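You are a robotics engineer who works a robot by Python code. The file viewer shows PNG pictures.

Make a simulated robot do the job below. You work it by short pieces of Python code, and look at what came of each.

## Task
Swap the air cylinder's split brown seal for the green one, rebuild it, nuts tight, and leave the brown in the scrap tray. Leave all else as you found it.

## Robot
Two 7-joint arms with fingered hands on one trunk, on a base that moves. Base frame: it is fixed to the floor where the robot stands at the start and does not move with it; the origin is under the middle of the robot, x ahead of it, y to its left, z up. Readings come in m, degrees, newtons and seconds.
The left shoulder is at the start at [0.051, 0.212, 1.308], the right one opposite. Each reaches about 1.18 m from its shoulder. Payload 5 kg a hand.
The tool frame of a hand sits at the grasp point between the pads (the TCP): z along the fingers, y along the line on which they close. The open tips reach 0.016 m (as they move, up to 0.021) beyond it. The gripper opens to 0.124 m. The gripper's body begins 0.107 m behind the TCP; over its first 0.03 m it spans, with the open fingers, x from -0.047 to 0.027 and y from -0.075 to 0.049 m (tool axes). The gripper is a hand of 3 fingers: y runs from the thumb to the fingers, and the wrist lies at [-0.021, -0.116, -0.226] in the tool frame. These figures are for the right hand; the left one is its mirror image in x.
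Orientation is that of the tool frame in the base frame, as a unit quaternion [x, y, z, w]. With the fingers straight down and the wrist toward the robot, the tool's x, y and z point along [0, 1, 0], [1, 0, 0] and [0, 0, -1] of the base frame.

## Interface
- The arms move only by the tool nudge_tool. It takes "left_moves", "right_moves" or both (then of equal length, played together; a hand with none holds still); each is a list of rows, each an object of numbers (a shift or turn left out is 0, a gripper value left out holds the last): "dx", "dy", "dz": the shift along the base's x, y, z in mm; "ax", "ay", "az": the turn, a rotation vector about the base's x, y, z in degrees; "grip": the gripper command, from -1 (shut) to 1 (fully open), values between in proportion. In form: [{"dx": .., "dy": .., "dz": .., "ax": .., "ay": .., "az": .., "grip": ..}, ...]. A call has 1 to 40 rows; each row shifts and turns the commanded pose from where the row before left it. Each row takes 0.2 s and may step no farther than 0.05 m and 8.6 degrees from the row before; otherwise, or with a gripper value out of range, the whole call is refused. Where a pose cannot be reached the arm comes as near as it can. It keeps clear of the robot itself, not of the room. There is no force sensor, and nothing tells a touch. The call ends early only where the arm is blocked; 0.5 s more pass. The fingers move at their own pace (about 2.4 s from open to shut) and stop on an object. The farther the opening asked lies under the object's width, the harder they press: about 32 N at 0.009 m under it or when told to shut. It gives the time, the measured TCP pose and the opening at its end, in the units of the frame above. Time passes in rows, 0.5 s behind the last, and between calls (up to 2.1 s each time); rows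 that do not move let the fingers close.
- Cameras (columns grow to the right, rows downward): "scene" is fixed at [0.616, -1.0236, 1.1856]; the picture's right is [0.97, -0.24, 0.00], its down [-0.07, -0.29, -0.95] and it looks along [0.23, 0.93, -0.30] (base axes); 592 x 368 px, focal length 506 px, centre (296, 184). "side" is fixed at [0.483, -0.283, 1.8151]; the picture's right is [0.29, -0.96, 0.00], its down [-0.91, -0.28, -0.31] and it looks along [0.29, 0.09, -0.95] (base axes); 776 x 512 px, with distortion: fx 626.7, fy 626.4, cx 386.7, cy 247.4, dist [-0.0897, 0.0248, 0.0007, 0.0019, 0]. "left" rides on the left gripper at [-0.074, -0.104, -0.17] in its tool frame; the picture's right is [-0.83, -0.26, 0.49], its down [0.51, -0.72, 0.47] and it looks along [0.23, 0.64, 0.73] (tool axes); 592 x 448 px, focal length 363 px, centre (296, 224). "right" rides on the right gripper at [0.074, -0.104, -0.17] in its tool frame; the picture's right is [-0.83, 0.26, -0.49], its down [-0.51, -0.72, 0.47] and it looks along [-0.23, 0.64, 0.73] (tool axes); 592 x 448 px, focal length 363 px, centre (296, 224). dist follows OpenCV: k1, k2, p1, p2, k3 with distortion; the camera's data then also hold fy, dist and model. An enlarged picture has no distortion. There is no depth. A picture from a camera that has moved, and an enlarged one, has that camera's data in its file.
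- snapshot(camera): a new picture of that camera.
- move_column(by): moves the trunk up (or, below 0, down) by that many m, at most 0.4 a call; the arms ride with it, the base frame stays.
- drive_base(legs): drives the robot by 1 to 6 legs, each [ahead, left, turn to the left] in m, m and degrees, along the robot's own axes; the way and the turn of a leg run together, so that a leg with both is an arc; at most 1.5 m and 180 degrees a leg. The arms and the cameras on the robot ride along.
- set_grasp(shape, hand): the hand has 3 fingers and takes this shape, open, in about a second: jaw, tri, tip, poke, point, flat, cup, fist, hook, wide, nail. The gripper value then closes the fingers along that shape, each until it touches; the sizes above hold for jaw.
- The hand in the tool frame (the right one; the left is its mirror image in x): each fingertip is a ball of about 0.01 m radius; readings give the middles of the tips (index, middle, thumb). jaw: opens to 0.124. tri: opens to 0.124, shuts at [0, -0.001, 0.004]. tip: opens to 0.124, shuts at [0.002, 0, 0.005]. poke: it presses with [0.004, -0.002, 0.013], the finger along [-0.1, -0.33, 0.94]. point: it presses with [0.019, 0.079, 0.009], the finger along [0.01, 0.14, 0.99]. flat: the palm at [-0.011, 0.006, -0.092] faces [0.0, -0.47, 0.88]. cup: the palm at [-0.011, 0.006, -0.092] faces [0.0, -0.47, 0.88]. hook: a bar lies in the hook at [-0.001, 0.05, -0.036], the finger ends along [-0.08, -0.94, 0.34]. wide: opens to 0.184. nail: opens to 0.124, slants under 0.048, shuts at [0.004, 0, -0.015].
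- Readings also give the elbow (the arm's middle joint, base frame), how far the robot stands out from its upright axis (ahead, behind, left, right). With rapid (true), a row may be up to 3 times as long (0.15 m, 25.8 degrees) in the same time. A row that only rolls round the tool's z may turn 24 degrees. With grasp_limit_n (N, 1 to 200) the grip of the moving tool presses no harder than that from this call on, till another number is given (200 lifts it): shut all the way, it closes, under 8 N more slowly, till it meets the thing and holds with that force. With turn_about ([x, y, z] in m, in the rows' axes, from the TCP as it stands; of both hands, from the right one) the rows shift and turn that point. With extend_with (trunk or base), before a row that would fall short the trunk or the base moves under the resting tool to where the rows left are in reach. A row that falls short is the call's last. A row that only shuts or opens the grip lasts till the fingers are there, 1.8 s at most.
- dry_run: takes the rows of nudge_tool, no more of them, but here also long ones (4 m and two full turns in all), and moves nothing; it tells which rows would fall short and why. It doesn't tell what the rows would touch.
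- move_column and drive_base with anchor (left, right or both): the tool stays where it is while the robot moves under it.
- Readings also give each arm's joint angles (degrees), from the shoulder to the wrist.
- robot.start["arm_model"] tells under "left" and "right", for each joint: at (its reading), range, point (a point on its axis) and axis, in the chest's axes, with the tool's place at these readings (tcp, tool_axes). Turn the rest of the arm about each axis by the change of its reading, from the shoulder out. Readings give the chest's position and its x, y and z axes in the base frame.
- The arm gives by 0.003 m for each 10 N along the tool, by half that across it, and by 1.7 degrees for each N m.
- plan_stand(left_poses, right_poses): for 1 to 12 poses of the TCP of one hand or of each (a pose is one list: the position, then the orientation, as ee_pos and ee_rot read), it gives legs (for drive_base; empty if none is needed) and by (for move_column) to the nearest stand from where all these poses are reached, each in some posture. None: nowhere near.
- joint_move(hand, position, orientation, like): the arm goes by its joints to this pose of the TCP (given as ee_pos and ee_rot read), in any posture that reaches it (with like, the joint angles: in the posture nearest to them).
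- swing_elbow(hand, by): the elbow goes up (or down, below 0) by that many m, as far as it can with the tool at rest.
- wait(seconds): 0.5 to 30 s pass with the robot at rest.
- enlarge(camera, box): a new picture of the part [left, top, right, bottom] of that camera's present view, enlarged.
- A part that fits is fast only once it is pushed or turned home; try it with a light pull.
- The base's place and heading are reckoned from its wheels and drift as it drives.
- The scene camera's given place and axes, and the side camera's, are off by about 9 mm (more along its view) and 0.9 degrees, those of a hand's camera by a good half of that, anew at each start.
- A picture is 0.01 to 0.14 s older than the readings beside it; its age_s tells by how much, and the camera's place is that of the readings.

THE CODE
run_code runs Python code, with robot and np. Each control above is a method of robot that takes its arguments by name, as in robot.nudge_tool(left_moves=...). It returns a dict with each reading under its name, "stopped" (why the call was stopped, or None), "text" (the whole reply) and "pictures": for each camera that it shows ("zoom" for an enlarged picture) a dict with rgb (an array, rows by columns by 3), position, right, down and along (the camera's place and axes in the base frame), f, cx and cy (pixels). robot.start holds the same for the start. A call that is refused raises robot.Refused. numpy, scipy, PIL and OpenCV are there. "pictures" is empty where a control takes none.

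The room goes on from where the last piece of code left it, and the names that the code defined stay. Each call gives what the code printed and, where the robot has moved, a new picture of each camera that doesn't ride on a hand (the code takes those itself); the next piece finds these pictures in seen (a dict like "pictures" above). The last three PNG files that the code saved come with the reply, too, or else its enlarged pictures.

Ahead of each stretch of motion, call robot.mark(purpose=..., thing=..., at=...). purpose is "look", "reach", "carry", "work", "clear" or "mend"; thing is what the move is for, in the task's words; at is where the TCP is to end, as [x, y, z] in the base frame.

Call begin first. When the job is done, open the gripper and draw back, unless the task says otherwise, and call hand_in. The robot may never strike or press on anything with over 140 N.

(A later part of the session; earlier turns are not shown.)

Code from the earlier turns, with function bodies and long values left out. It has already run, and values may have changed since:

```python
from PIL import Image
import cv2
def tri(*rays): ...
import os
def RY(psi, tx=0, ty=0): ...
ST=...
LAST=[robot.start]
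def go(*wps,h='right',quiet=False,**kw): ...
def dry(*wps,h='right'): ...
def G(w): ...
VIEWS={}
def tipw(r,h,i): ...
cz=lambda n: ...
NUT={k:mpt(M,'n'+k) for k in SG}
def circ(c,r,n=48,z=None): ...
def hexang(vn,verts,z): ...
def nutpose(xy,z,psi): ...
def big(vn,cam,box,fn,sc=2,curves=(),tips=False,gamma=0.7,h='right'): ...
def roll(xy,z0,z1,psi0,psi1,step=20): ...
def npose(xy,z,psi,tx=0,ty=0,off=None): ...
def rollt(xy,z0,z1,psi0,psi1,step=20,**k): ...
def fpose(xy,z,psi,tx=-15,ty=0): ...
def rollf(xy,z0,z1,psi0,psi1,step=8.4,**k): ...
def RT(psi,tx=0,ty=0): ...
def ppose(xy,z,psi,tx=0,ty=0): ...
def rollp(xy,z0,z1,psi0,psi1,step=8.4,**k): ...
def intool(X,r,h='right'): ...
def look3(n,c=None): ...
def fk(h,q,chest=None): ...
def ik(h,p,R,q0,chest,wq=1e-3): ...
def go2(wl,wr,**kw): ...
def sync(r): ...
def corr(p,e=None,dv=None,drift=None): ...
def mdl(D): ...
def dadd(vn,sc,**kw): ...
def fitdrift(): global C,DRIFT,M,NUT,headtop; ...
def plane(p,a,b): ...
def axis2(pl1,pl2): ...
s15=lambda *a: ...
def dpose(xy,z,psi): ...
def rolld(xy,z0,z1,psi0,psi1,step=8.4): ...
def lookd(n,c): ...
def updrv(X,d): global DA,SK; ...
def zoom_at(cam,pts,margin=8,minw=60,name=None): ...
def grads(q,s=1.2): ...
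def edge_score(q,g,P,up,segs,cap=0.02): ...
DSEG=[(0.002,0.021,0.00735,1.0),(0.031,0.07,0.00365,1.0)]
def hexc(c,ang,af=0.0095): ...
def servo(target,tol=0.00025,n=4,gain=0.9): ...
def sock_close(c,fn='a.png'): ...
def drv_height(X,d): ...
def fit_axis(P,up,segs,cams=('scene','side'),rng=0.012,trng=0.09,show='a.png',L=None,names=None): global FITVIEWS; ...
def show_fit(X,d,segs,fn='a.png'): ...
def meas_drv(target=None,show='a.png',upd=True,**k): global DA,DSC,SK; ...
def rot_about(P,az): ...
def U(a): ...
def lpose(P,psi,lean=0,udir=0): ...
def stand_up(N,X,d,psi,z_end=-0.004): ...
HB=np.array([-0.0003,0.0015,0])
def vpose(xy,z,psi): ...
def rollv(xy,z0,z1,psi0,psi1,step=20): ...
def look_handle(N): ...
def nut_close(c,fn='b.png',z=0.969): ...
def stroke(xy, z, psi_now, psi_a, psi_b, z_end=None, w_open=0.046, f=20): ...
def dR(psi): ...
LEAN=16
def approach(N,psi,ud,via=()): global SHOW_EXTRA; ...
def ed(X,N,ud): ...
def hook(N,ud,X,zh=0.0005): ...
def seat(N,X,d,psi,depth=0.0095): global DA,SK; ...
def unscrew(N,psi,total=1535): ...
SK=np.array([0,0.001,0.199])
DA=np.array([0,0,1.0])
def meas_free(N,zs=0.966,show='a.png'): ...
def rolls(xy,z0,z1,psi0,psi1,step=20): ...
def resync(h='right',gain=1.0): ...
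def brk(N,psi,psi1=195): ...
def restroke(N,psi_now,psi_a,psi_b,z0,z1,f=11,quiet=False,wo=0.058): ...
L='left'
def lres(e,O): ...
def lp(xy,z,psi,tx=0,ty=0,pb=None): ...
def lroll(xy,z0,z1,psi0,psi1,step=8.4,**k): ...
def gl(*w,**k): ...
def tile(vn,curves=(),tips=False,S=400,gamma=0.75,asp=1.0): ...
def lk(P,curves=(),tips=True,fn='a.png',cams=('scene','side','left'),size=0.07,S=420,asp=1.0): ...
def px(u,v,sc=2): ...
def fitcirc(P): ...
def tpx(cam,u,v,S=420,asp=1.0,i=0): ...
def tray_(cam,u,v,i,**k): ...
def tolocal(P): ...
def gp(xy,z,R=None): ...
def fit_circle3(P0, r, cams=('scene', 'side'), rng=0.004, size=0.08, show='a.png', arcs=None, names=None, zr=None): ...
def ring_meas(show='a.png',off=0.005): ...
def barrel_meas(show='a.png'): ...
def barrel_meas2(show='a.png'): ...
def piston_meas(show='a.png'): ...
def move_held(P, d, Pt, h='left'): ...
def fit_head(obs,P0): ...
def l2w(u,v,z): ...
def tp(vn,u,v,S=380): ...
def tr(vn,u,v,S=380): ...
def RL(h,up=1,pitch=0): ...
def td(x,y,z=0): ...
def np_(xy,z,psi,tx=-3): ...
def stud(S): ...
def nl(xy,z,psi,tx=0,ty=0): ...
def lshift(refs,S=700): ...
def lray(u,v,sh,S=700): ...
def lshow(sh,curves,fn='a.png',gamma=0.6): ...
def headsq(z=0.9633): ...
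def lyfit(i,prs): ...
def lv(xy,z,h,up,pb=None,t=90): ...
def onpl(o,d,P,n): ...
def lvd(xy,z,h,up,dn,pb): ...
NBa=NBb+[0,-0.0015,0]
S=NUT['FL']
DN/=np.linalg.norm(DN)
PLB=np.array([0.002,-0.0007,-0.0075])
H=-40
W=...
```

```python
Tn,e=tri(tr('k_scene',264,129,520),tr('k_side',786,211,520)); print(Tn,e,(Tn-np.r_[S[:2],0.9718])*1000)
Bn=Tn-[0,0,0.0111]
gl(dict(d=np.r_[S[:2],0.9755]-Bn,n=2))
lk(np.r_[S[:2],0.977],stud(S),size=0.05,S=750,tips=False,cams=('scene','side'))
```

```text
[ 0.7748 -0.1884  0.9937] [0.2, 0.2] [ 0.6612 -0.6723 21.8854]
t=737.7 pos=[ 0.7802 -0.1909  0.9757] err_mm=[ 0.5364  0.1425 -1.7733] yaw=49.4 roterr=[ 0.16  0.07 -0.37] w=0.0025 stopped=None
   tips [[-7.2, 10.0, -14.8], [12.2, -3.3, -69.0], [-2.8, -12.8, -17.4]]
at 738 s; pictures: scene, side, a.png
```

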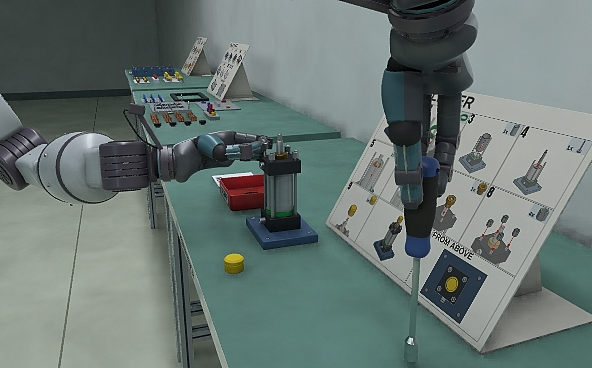

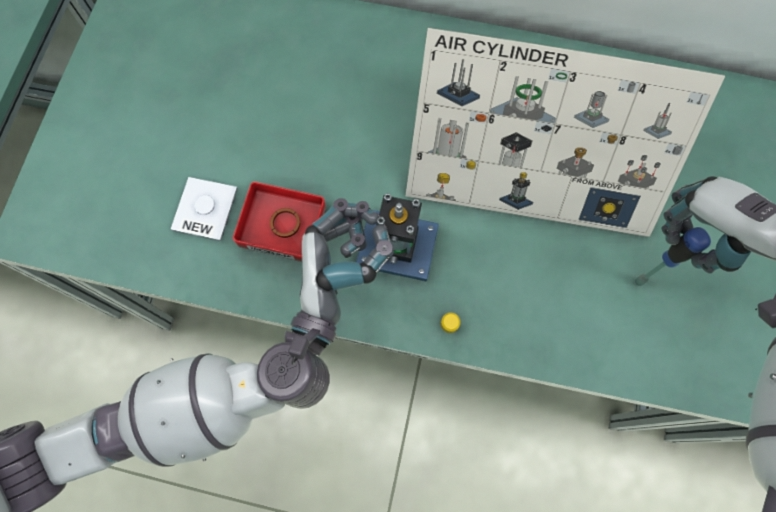

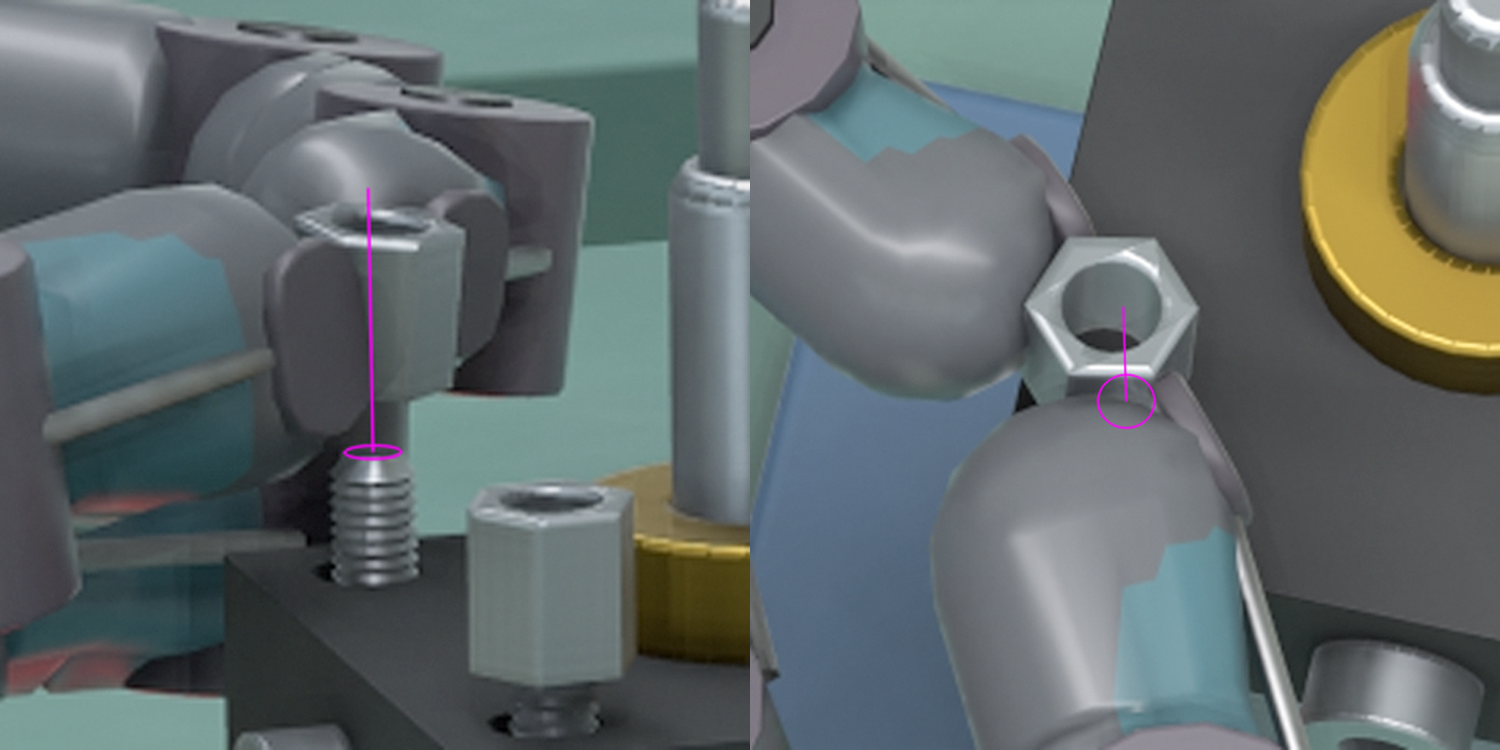

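```python
Tn,e=tri(tr('k_scene',380,221,750),tr('k_side',1112,307,750)); dw=np.r_[U(5)[:2]*np.tan(np.radians(3.7)),1.0]; dw/=np.linalg.norm(dw)
Bn=Tn-0.0111*dw; print(e,(Tn-np.r_[S[:2],0.9718])*1000,(Bn-np.r_[S[:2],0.9718])*1000)
w=move_held(Bn,dw,np.r_[S[:2],0.9735]); gl(dict(**w,n=2))
lk(np.r_[S[:2],0.976],stud(S),size=0.05,S=750,tips=False,cams=('scene','side'))
```

```text
[0.2, 0.2] [ 0.8201  0.971  15.6054] [0.1065 0.9086 4.5286]
t=738.7 pos=[ 0.7793 -0.192   0.9723] err_mm=[-0.1731 -0.0416 -2.6664] yaw=49.4 roterr=[-0.08  0.2  -0.17] w=0.0025 stopped=None
   tips [[-7.2, 10.0, -14.8], [12.2, -3.3, -69.0], [-2.8, -12.8, -17.4]]
at 739 s; pictures: scene, side, a.png
```

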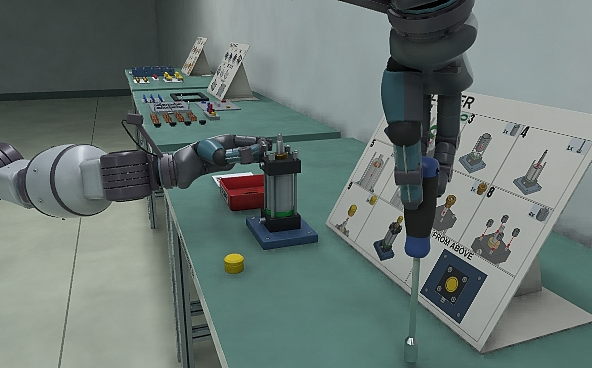

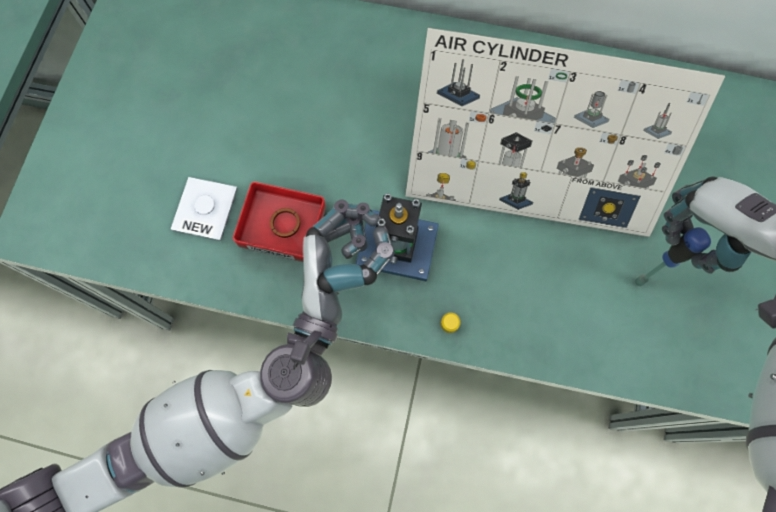

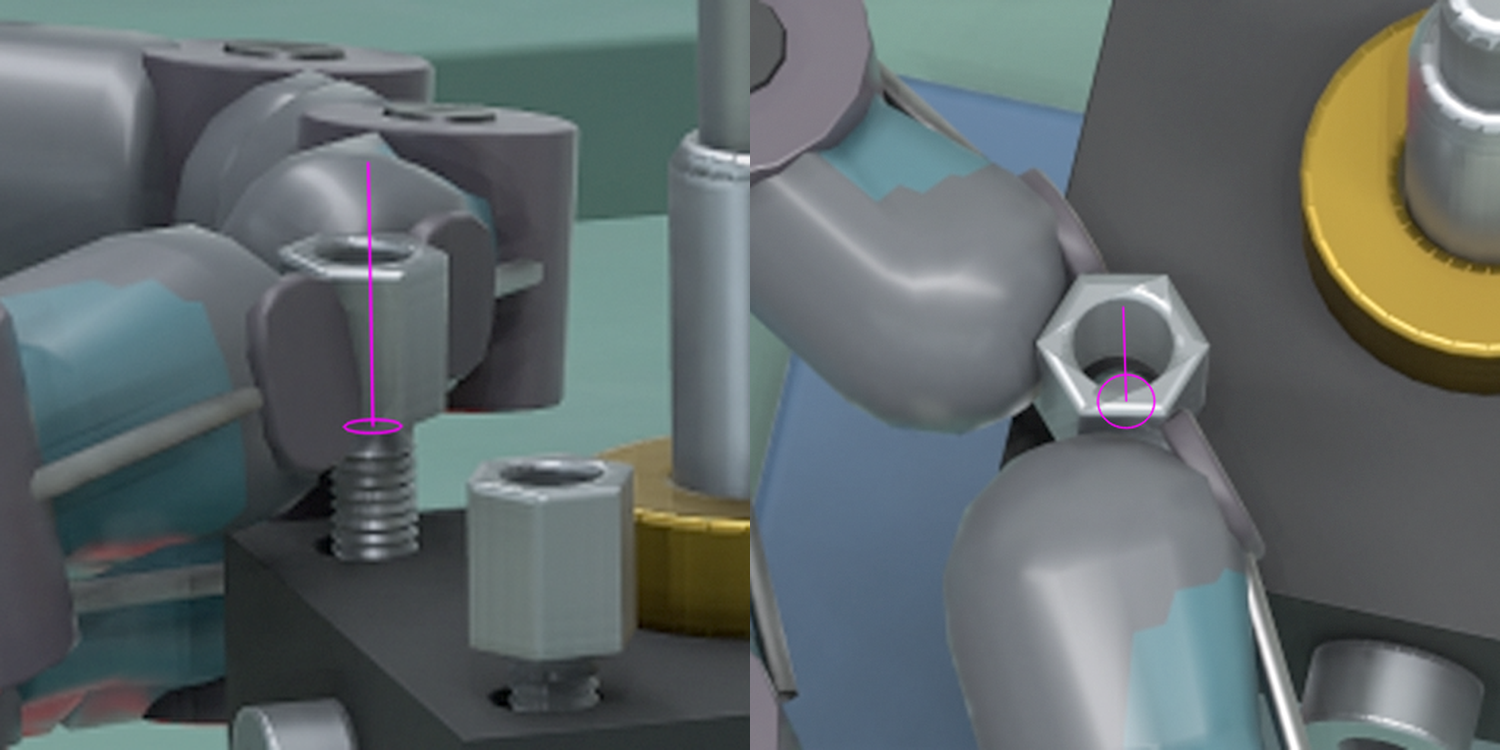

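```python
gl(dict(d=[0.0004,0,-0.0057],n=3))
lk(np.r_[S[:2],0.974],stud(S),size=0.05,S=750,tips=False,cams=('scene','side'))
```

```text
t=739.6 pos=[ 0.7797 -0.191   0.9684] err_mm=[-0.1731  0.9584 -0.8664] yaw=49.4 roterr=[-0.19 -0.11 -0.16] w=0.0022 stopped=None
   tips [[-7.4, 9.2, -15.3], [12.2, -3.3, -69.0], [-2.9, -14.4, -16.4]]
at 740 s; pictures: scene, side, a.png
```

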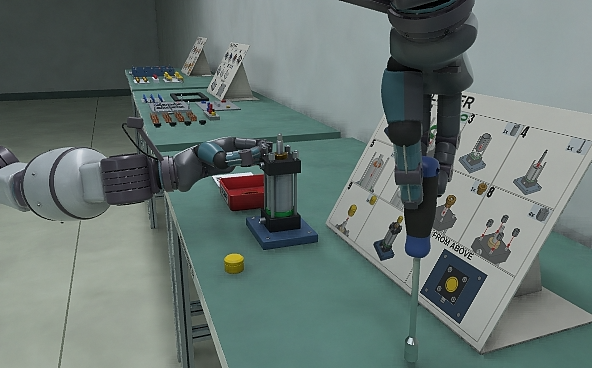

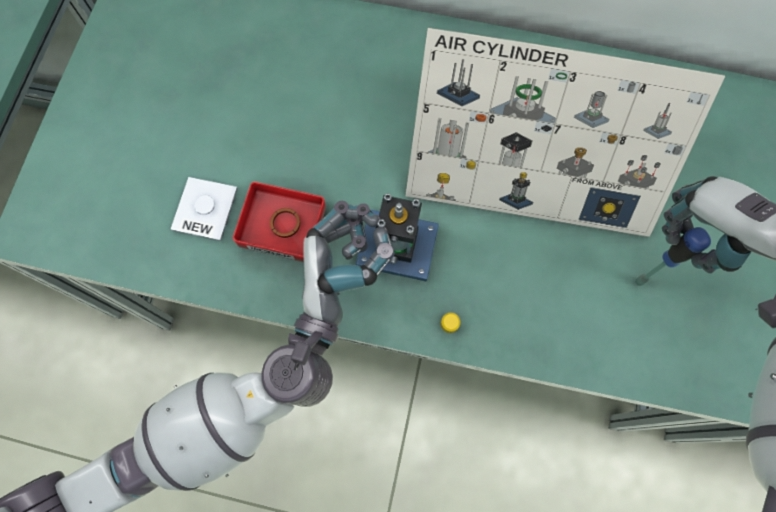

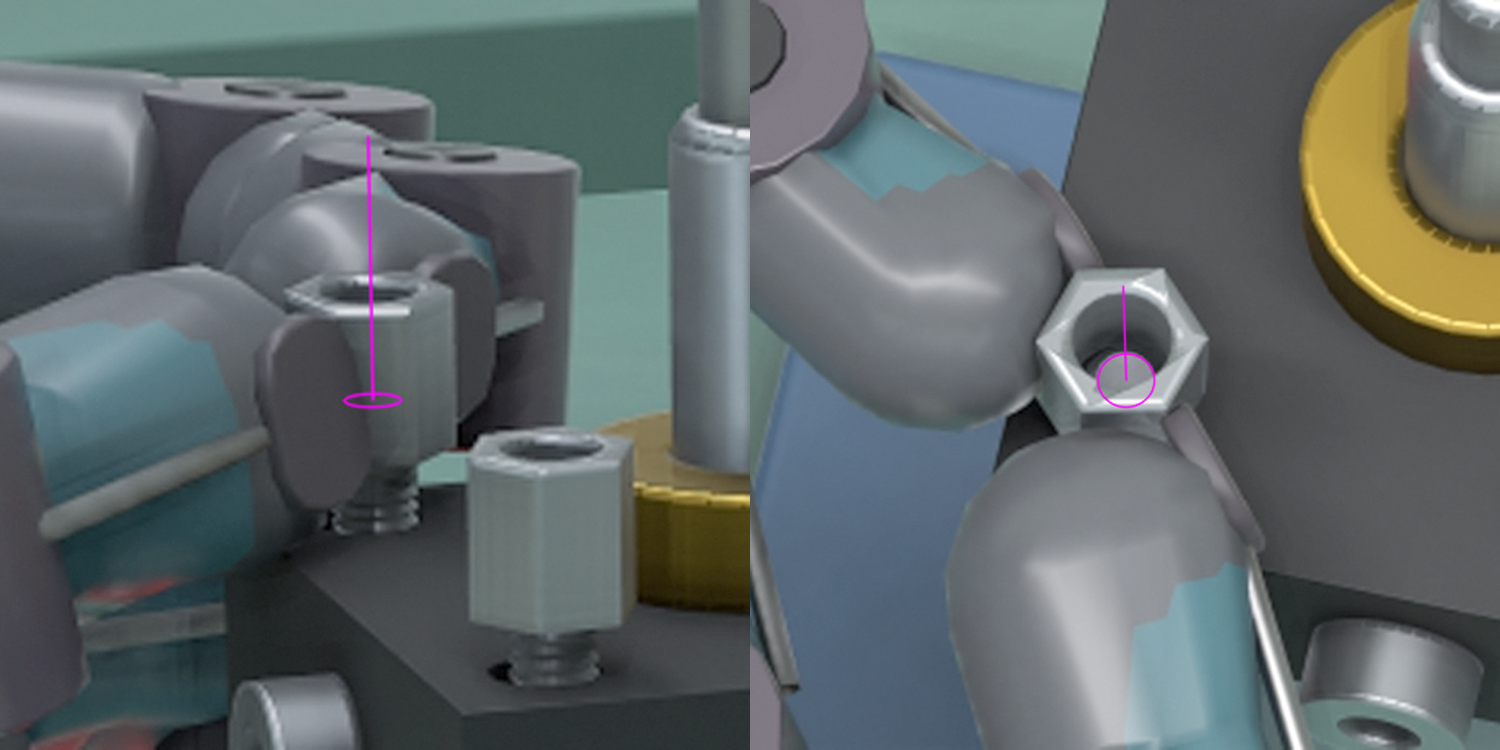

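```python
robot.mark(purpose='clear',thing='nut',at=[0.68,-0.06,1.03])
gl(dict(g=G(0.019)),quiet=True)
gl(dict(d=td(-3,0,-14)),dict(d=td(-10,0,-25)),lv([0.68,-0.06],1.03,-45,1,t=55))
print(SK,DA,ST['right'])
```

```text
t=743.3 pos=[ 0.6845 -0.0614  1.0158] err_mm=[ 0.5322 -0.9678 -1.0345] yaw=44.9 roterr=[-0.08  0.07 -0.15] w=0.019 stopped=None
   tips [[-5.9, 20.0, -14.2], [11.7, -4.1, -56.7], [-2.9, -21.4, -16.1]]
[0.0034 0.0018 0.1984] [0.0219 0.0133 0.9997] {'p': array([ 0.8499, -0.5987,  1.0282]), 'R': Rotation.from_matrix(array([[-0.707 ,  0.7071,  0.0061],
                            [ 0.7068,  0.7069, -0.0249],
                            [-0.0219, -0.0133, -0.9997]])), 'g': -1}
at 743 s; pictures: scene, side
```

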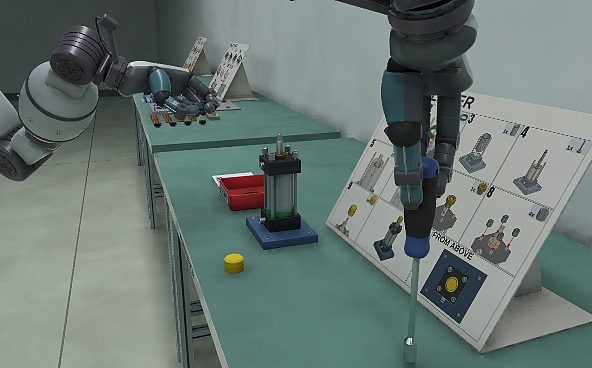

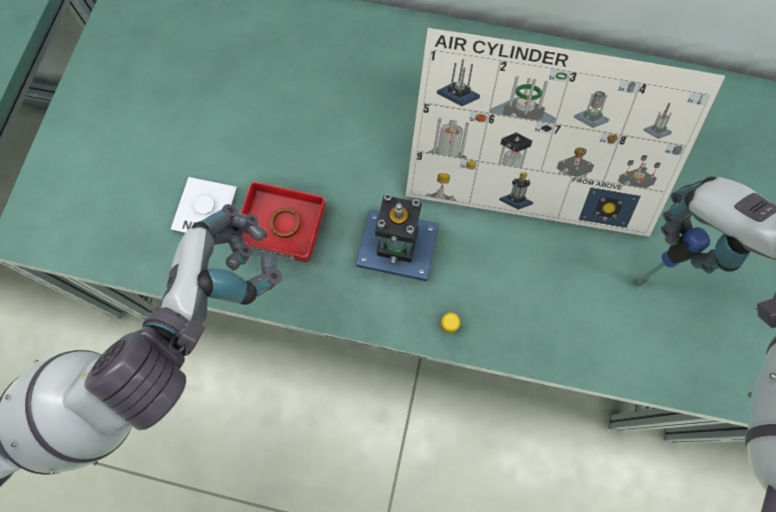

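```python
print(LEAN,HB,DSEG)
big('h1','scene',[250,130,312,169],'a.png',sc=2,h='left'); big('h2','side',[368,188,428,240],'b.png',sc=2,h='left')
X,d=meas_drv(None,show='c.png',upd=False); print(LAST[0]['right_ee_pos'],LAST[0]['right_grip_width'],LAST[0]['right_fingertips'])
```

```text
16 [-0.0003  0.0015  0.    ] [(0.002, 0.021, 0.00735, 1.0), (0.031, 0.07, 0.00365, 1.0)]
socket [ 0.8542 -0.6043  0.8311] lean [-0.07  1.07] score [4.49, 3.4] 
[0.8509, -0.5983, 1.0297] 0.0226 [[0.0113, 0.0166, 0.0054], [-0.0117, 0.0212, 0.0039], [-0.0011, -0.0254, 0.0036]]
at 743 s; pictures: a.png, b.png, c.png
```

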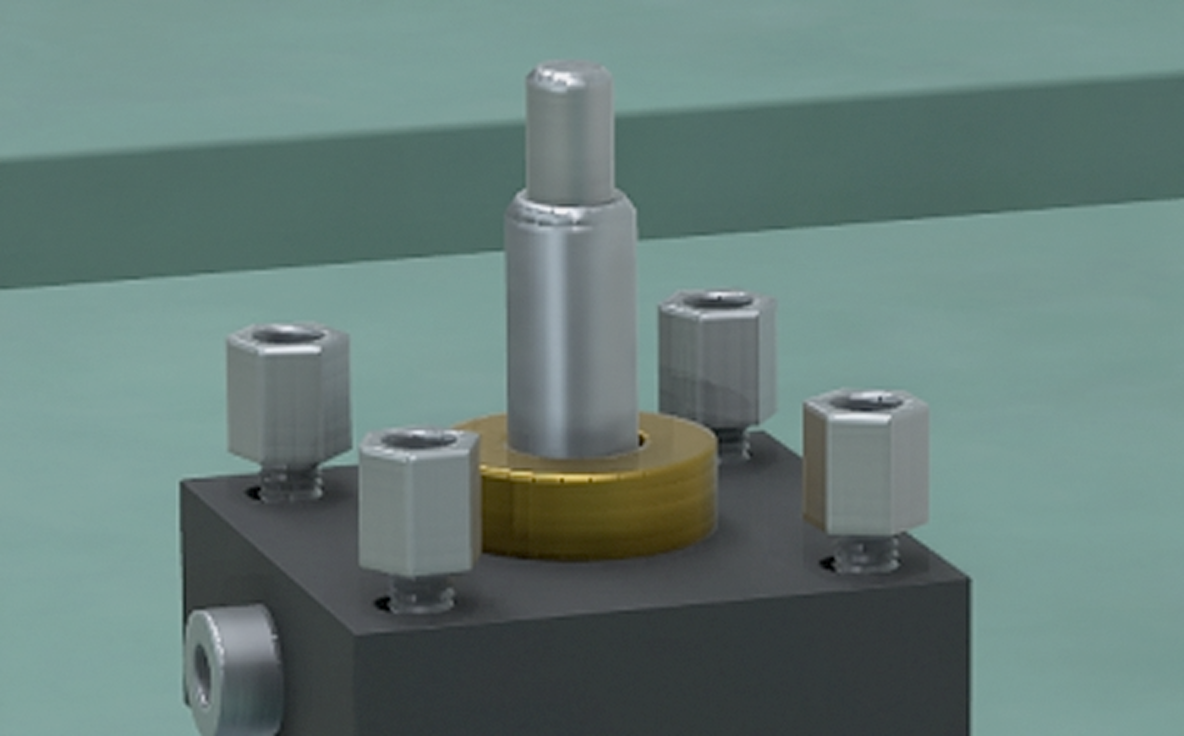

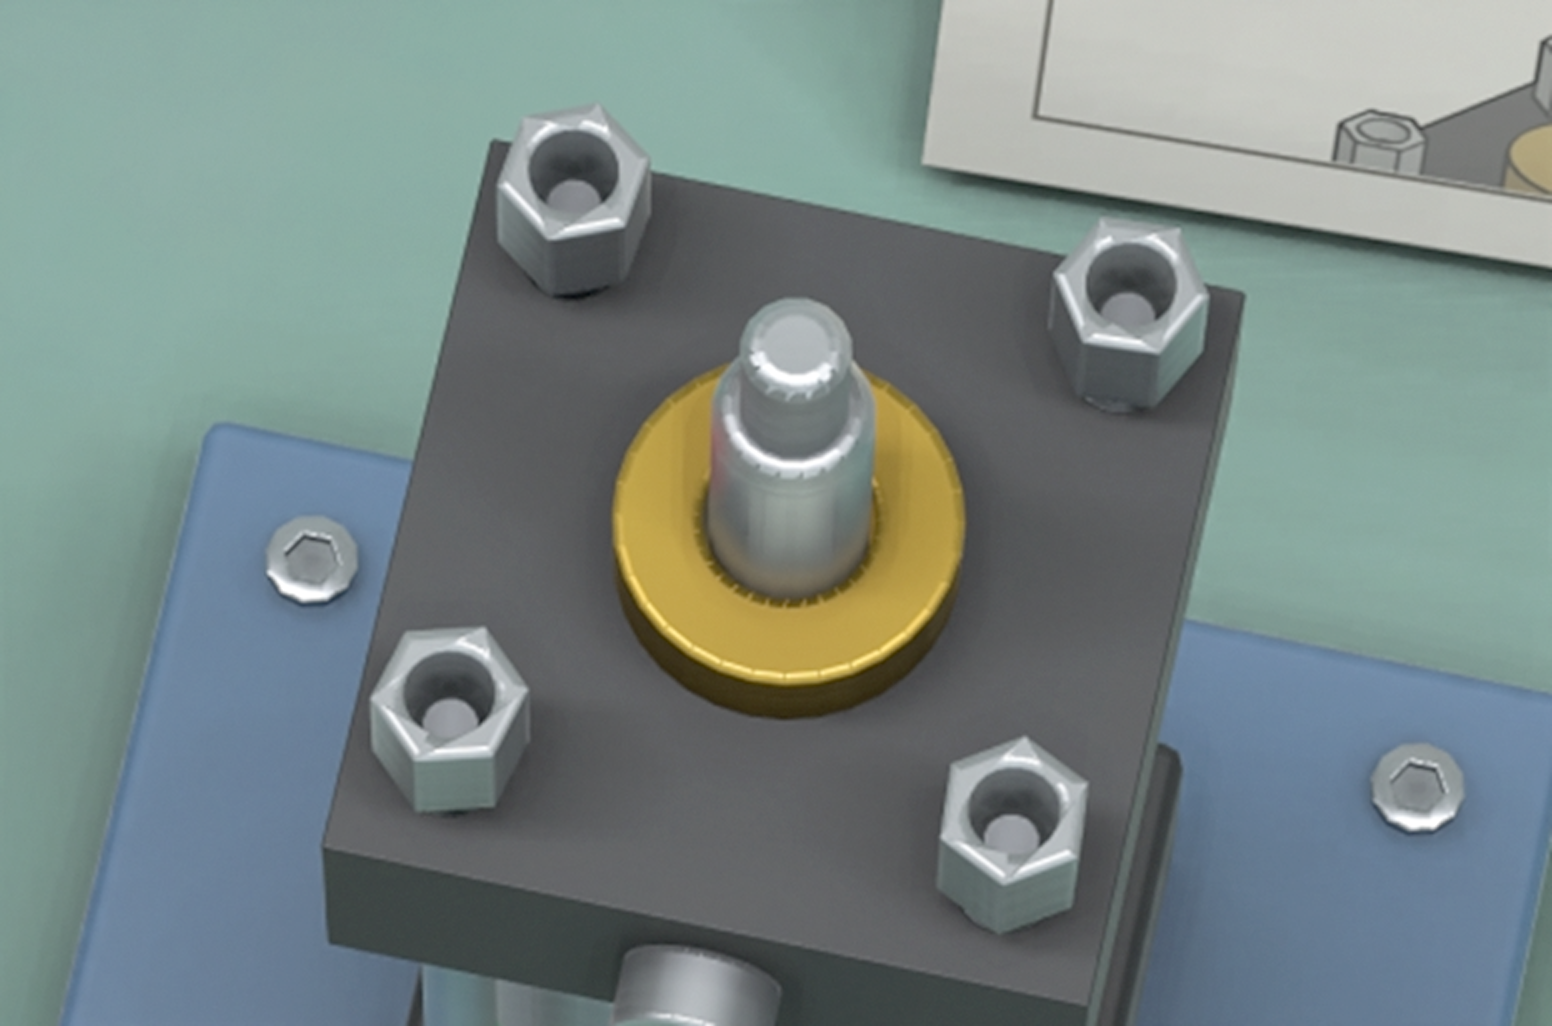

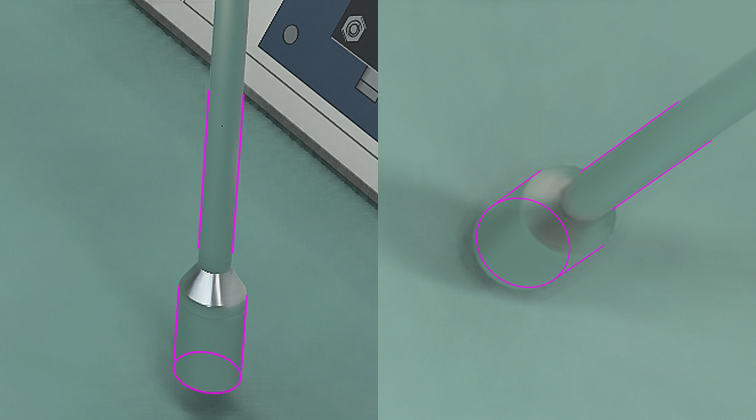

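```python
big('h1','scene',[375,130,475,270],'a.png',sc=1.5)
big('h2','right',[150,130,450,430],'b.png',sc=1.5)
FLATS={'FL':18.8,'FR':37.8,'BR':9.0,'BL':27.3}
N=NUT['FR']+[0,0,0.004]
dry(dpose([0.85,-0.58],0.87,47),dpose([0.84,-0.42],0.96,80),dpose([0.80,-0.30],1.0,125),dpose(N[:2],0.99,162),dpose(N[:2],0.97,162),*[vpose(N,1.165,p) for p in (120,60,0,-60,-120,-142,-80,0,80,160,185)])
```

```text
every row is in reach
right fingertips at the last pose, as now bent (base frame): [[0.764, -0.244, 1.16], [0.758, -0.22, 1.161], [0.806, -0.227, 1.161]]
at 743 s; pictures: scene, side, a.png, b.png
```

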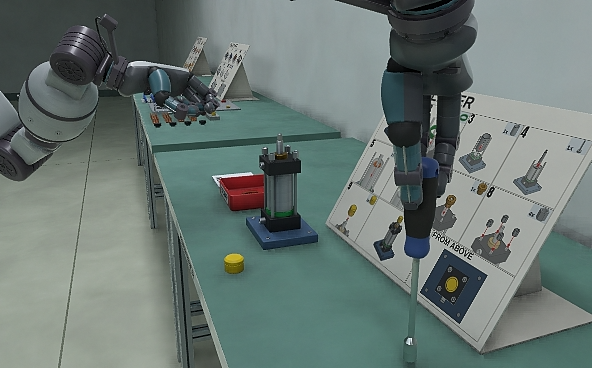

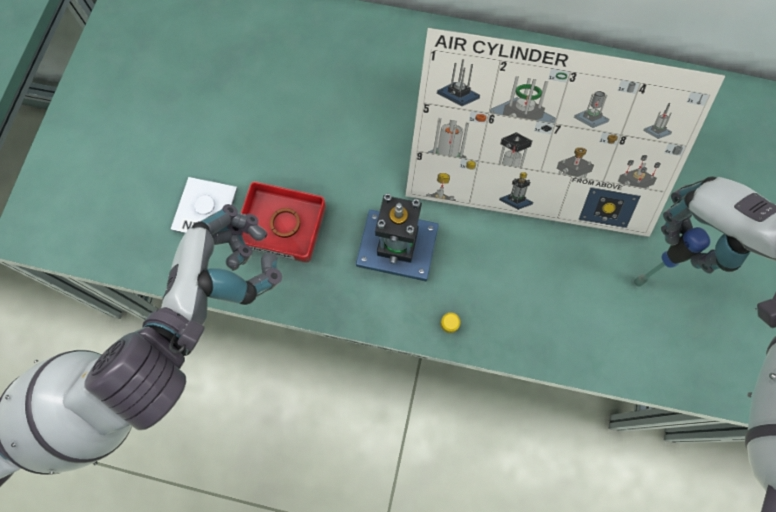

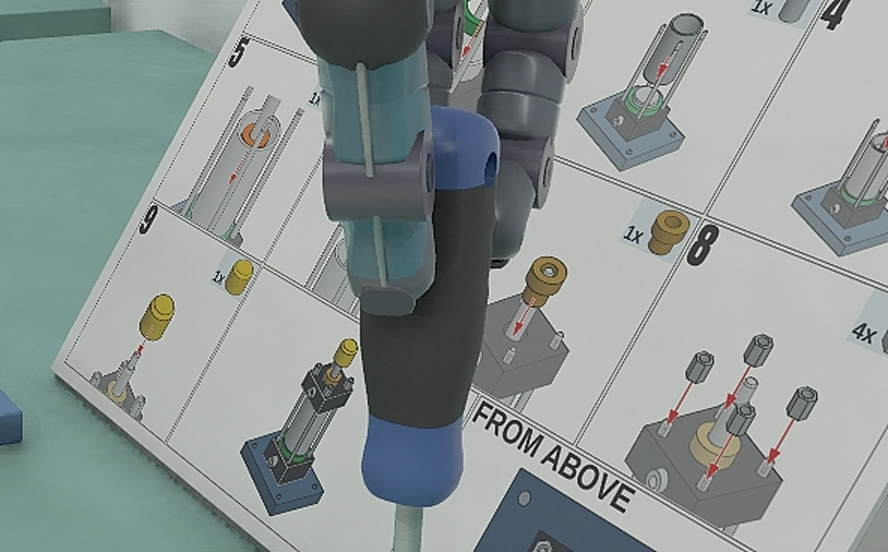

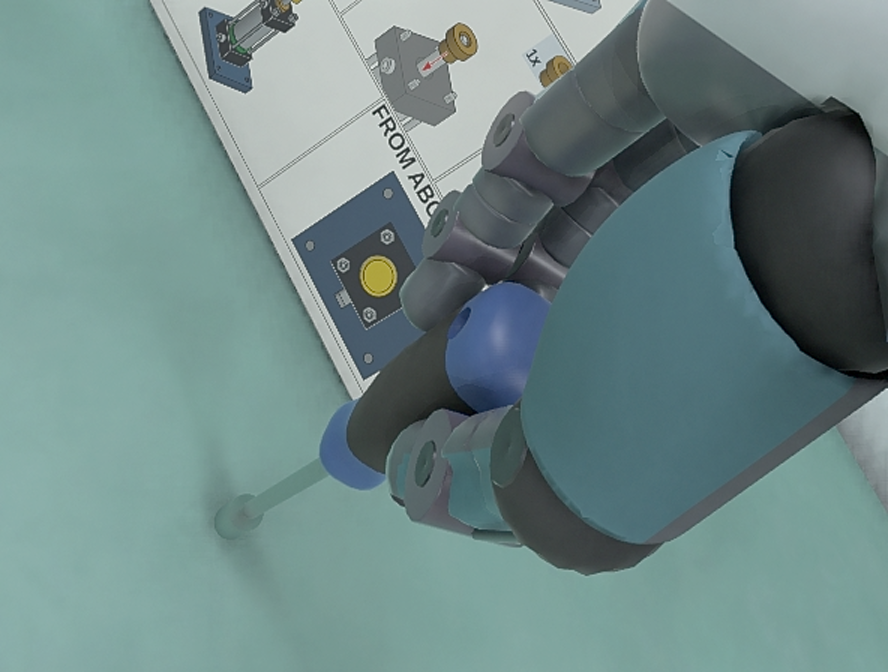

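```python
ks=[k for k in VIEWS if k[0] in 'DE' or k in('hq','hh','hs','hd','hn','tool1','ref_tool')]
ts=[]
for k in ks:
    im=Image.fromarray(VIEWS[k]['rgb'].astype('uint8')).resize((260,190)); a=np.ascontiguousarray(np.asarray(im)).copy(); cv2.putText(a,k,(4,16),cv2.FONT_HERSHEY_SIMPLEX,0.6,(255,255,0),2); ts.append(a)
while len(ts)%6: ts.append(np.zeros_like(ts[0]))
Image.fromarray(np.vstack([np.hstack(ts[i:i+6]) for i in range(0,len(ts),6)])).save('a.png')
```

```text
at 743 s; pictures: a.png
```

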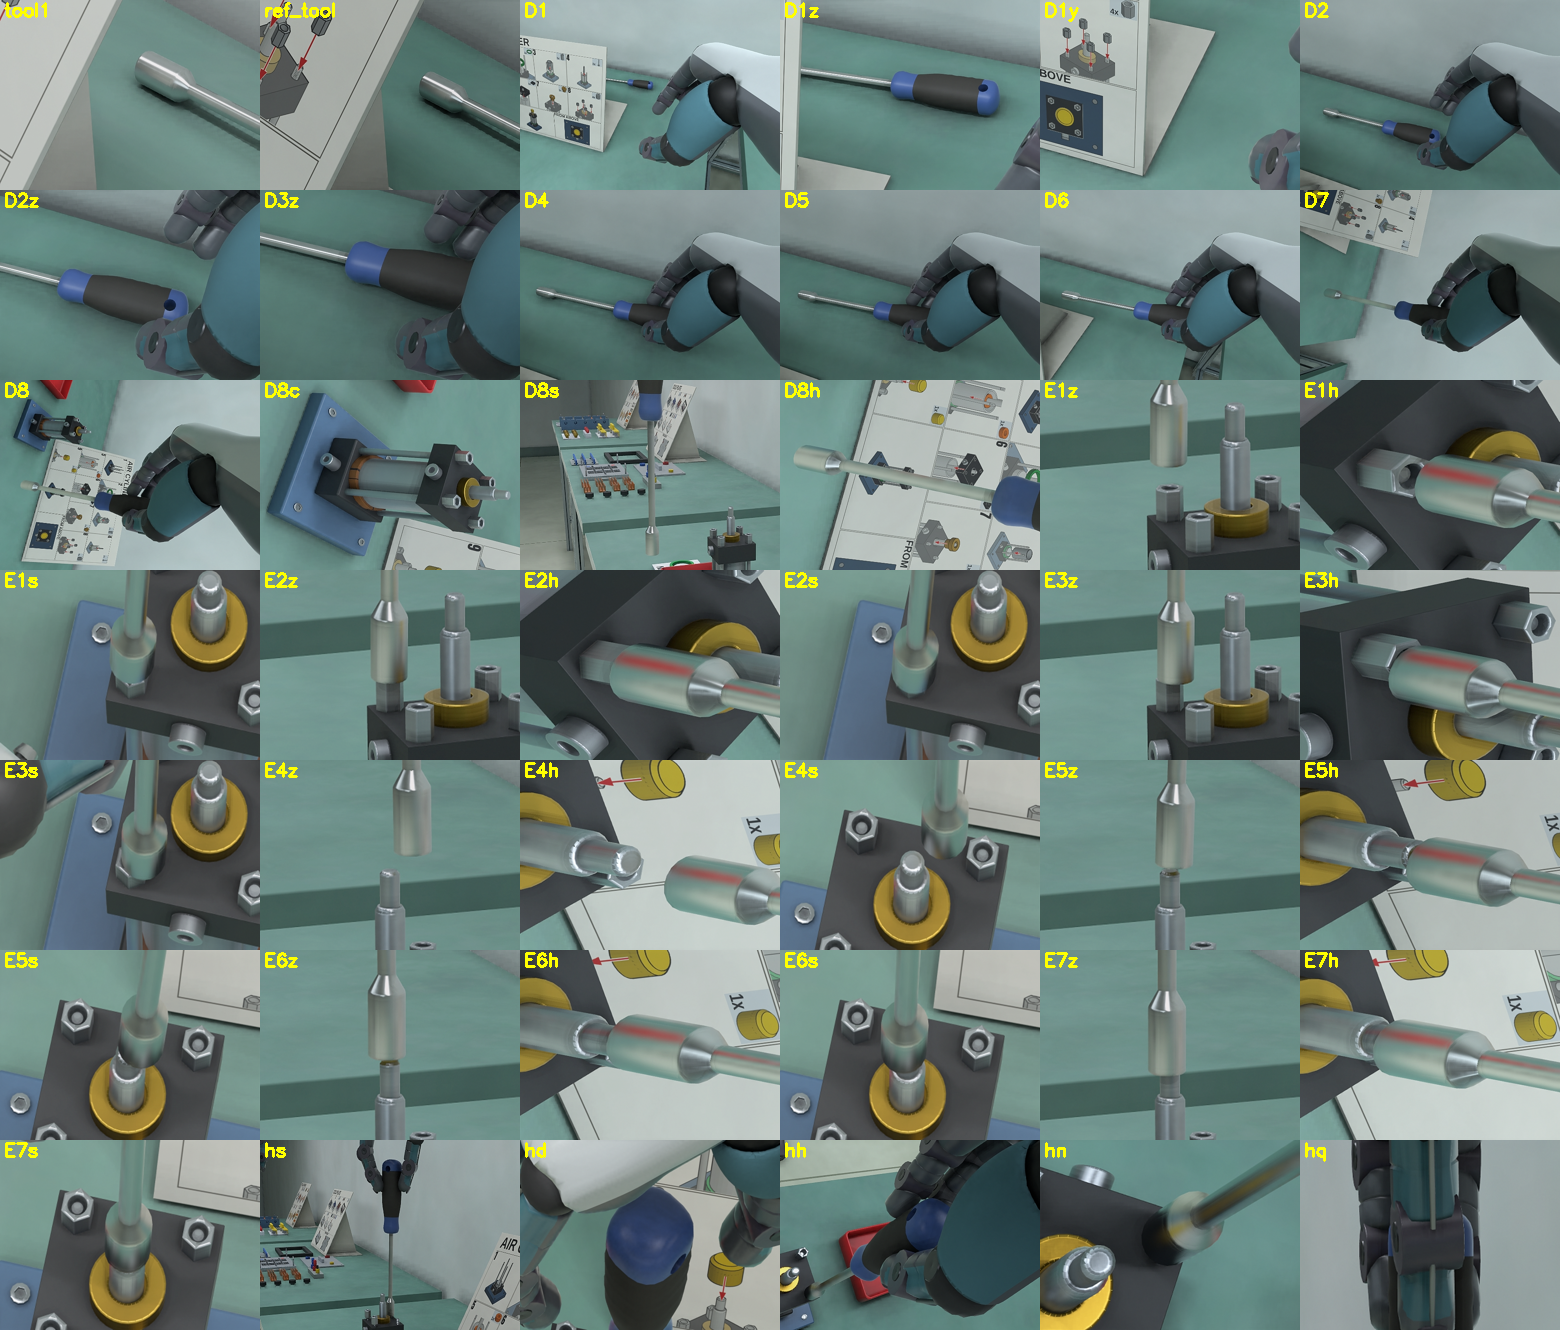

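```python
cmd=ST['right']; SK=cmd['R'].inv().apply(X-cmd['p']); DA=cmd['R'].inv().apply(-d); print(SK,DA)
robot.mark(purpose='carry',thing='nut driver',at=[float(N[0]),float(N[1]),1.178])
psi=162; SHOW_EXTRA=[circ(N,0.0048)]
go(dpose([0.845,-0.585],0.87,49),dpose([0.835,-0.42],0.96,82),dpose([0.795,-0.30],1.0,128),dpose(N[:2]+[0,-0.012],0.998,psi-4),dict(**dpose(N[:2],0.9865,psi),n=2),grasp_limit_n=11)
X,d=meas_drv(N)
```

```text
[-0.0027  0.0017  0.1972] [0.0079 0.001  1.    ]
t=747.8 pos=[ 0.7798 -0.2347  1.1826] err_mm=[ 1.8896 -0.7669 -1.0931] yaw=161.6 roterr=[-0.3  -0.15 -0.39] w=0.0227 stopped=None
   tips [[11.3, 16.6, 5.4], [-11.7, 21.2, 3.9], [-0.1, -25.9, 4.0]]
socket [ 0.7807 -0.2317  0.9817] lean [ 0.58 -0.  ] score [5.85, 5.76] off mm [ 2.84 -2.3   3.43]
at 748 s; pictures: scene, side, a.png
```

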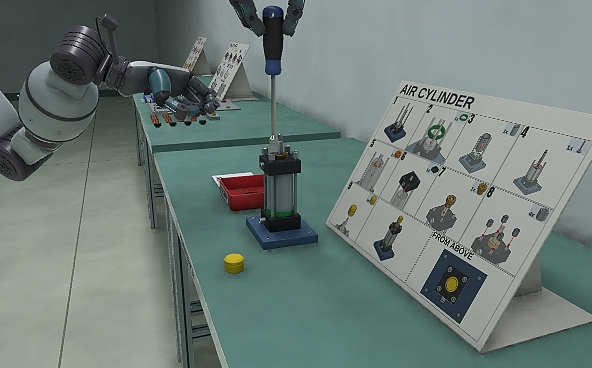

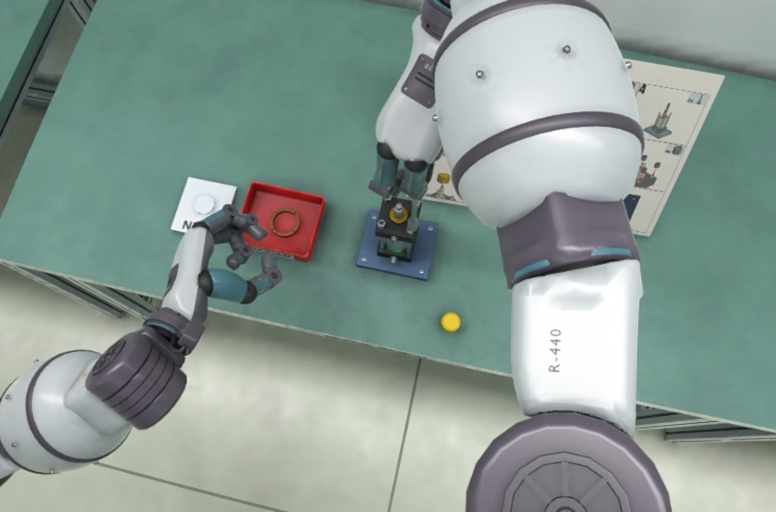

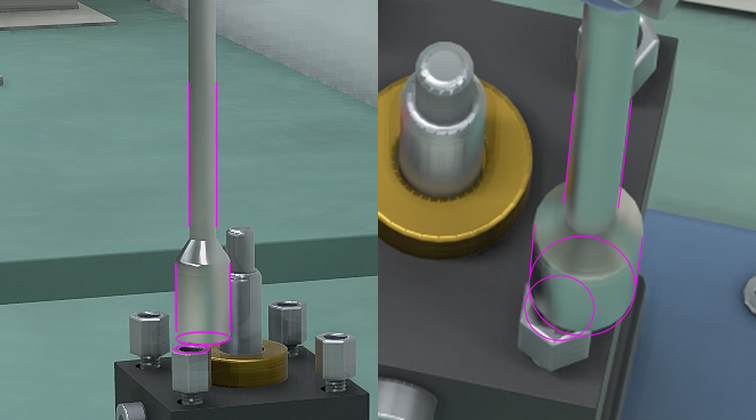

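```python
go(dict(**dpose(N[:2],N[2]+0.0018,psi),n=2))
X,d=meas_drv(N,show='b.png')
big('h1','scene',[252,0,296,28],'a.png',sc=1.5)
```

```text
t=748.6 pos=[ 0.7729 -0.2331  1.1829] err_mm=[-0.1066 -1.4782  0.8739] yaw=162.0 roterr=[-0.08 -0.26  0.02] w=0.0223 stopped=None
   tips [[12.8, 16.6, 4.3], [-11.7, 21.2, 3.9], [-0.1, -25.9, 3.9]]
socket [ 0.7777 -0.2305  0.9837] lean [-0.44  0.14] score [5.81, 6.17] off mm [-0.14 -1.09  5.4 ]
at 749 s; pictures: scene, side, b.png, a.png
```

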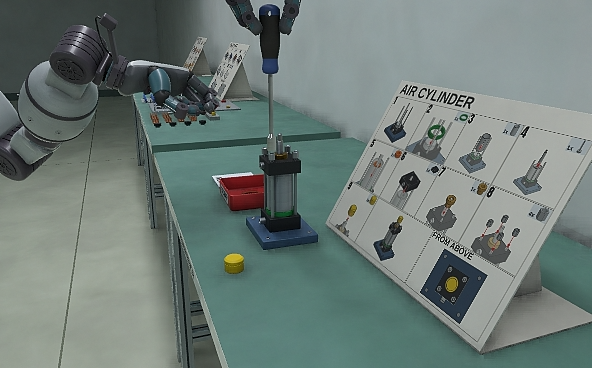

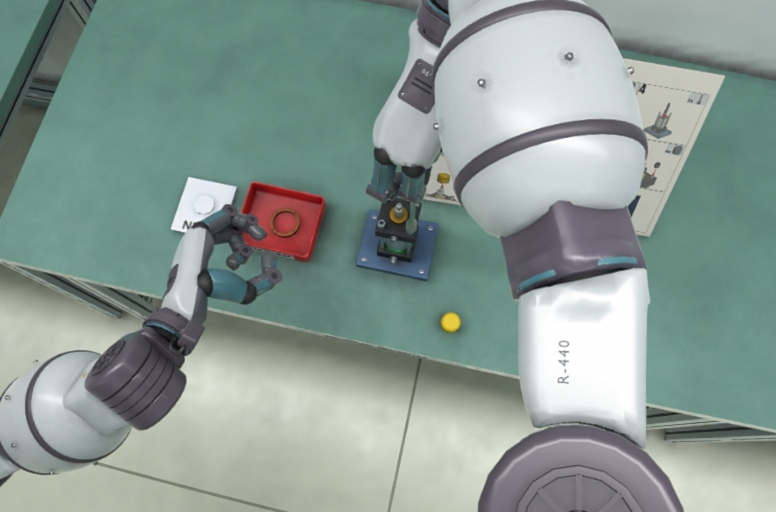

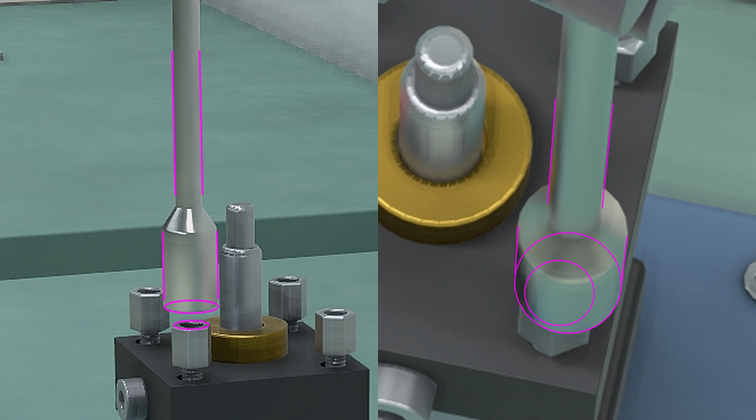

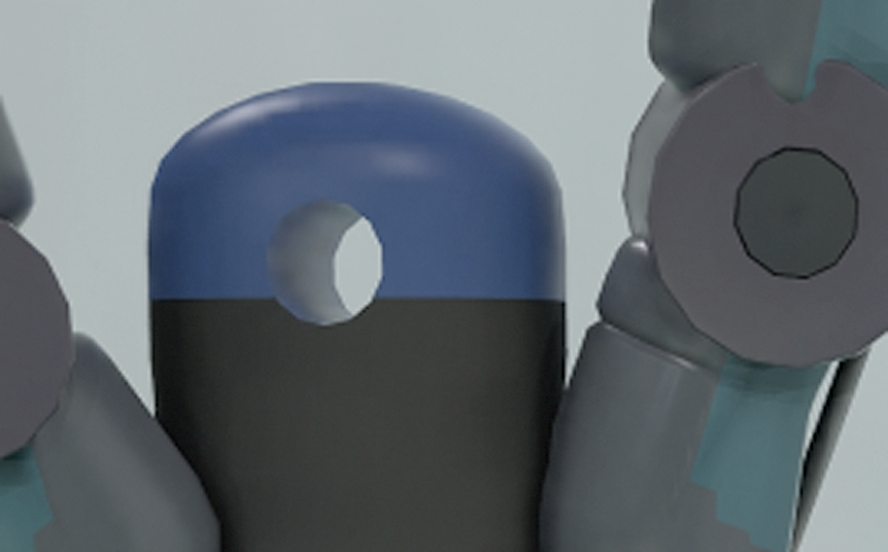

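```python
psi=160.5
go(dict(**dpose(N[:2],N[2]+0.0014,psi),n=2))
X,d=meas_drv(N)
```

```text
t=749.4 pos=[ 0.7771 -0.2304  1.1789] err_mm=[2.4763 0.5397 0.8471] yaw=160.2 roterr=[ 0.05 -0.07 -0.29] w=0.0223 stopped=None
   tips [[12.8, 16.6, 4.3], [-11.7, 21.2, 3.9], [-0.1, -25.9, 3.9]]
socket [ 0.7778 -0.2277  0.9799] lean [ 0.56 -0.12] score [5.62, 6.3] off mm [-0.05  1.72  1.6 ]
at 749 s; pictures: scene, side, a.png
```

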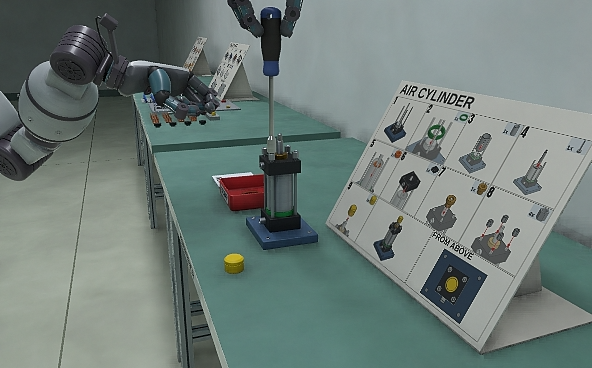

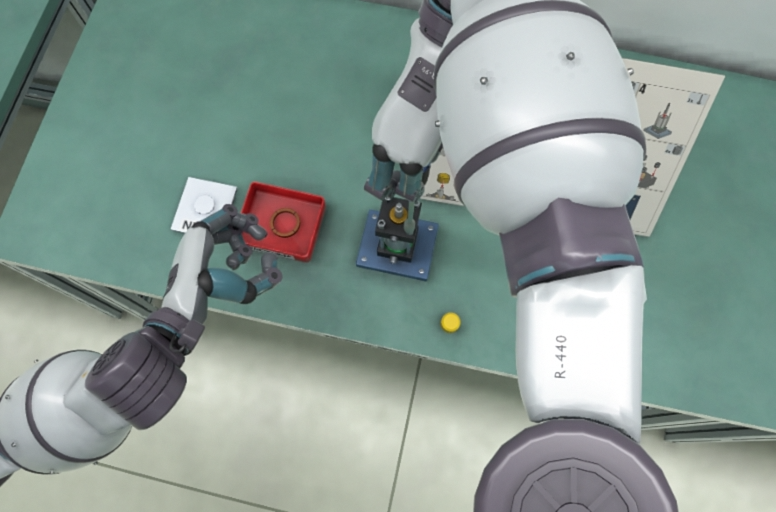

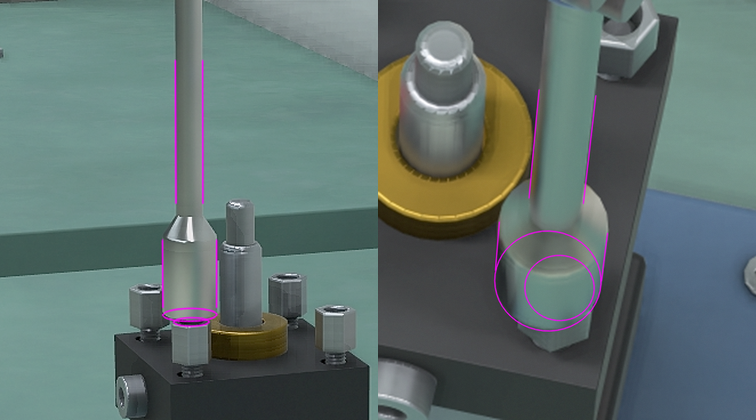

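```python
go(dict(d=[0,-0.0011,-0.0006],n=2))
X,d=meas_drv(N,upd=False)
```

```text
t=749.9 pos=[ 0.7759 -0.2324  1.1783] err_mm=[ 1.2763 -0.3603  0.8471] yaw=160.2 roterr=[-0.11 -0.05 -0.29] w=0.0223 stopped=None
   tips [[12.8, 16.6, 4.3], [-11.7, 21.2, 3.9], [-0.1, -25.9, 3.9]]
socket [ 0.778  -0.2289  0.9783] lean [ 0.22 -0.07] score [5.97, 6.28] off mm [ 0.22  0.47 -0.  ]
at 750 s; pictures: scene, side, a.png
```

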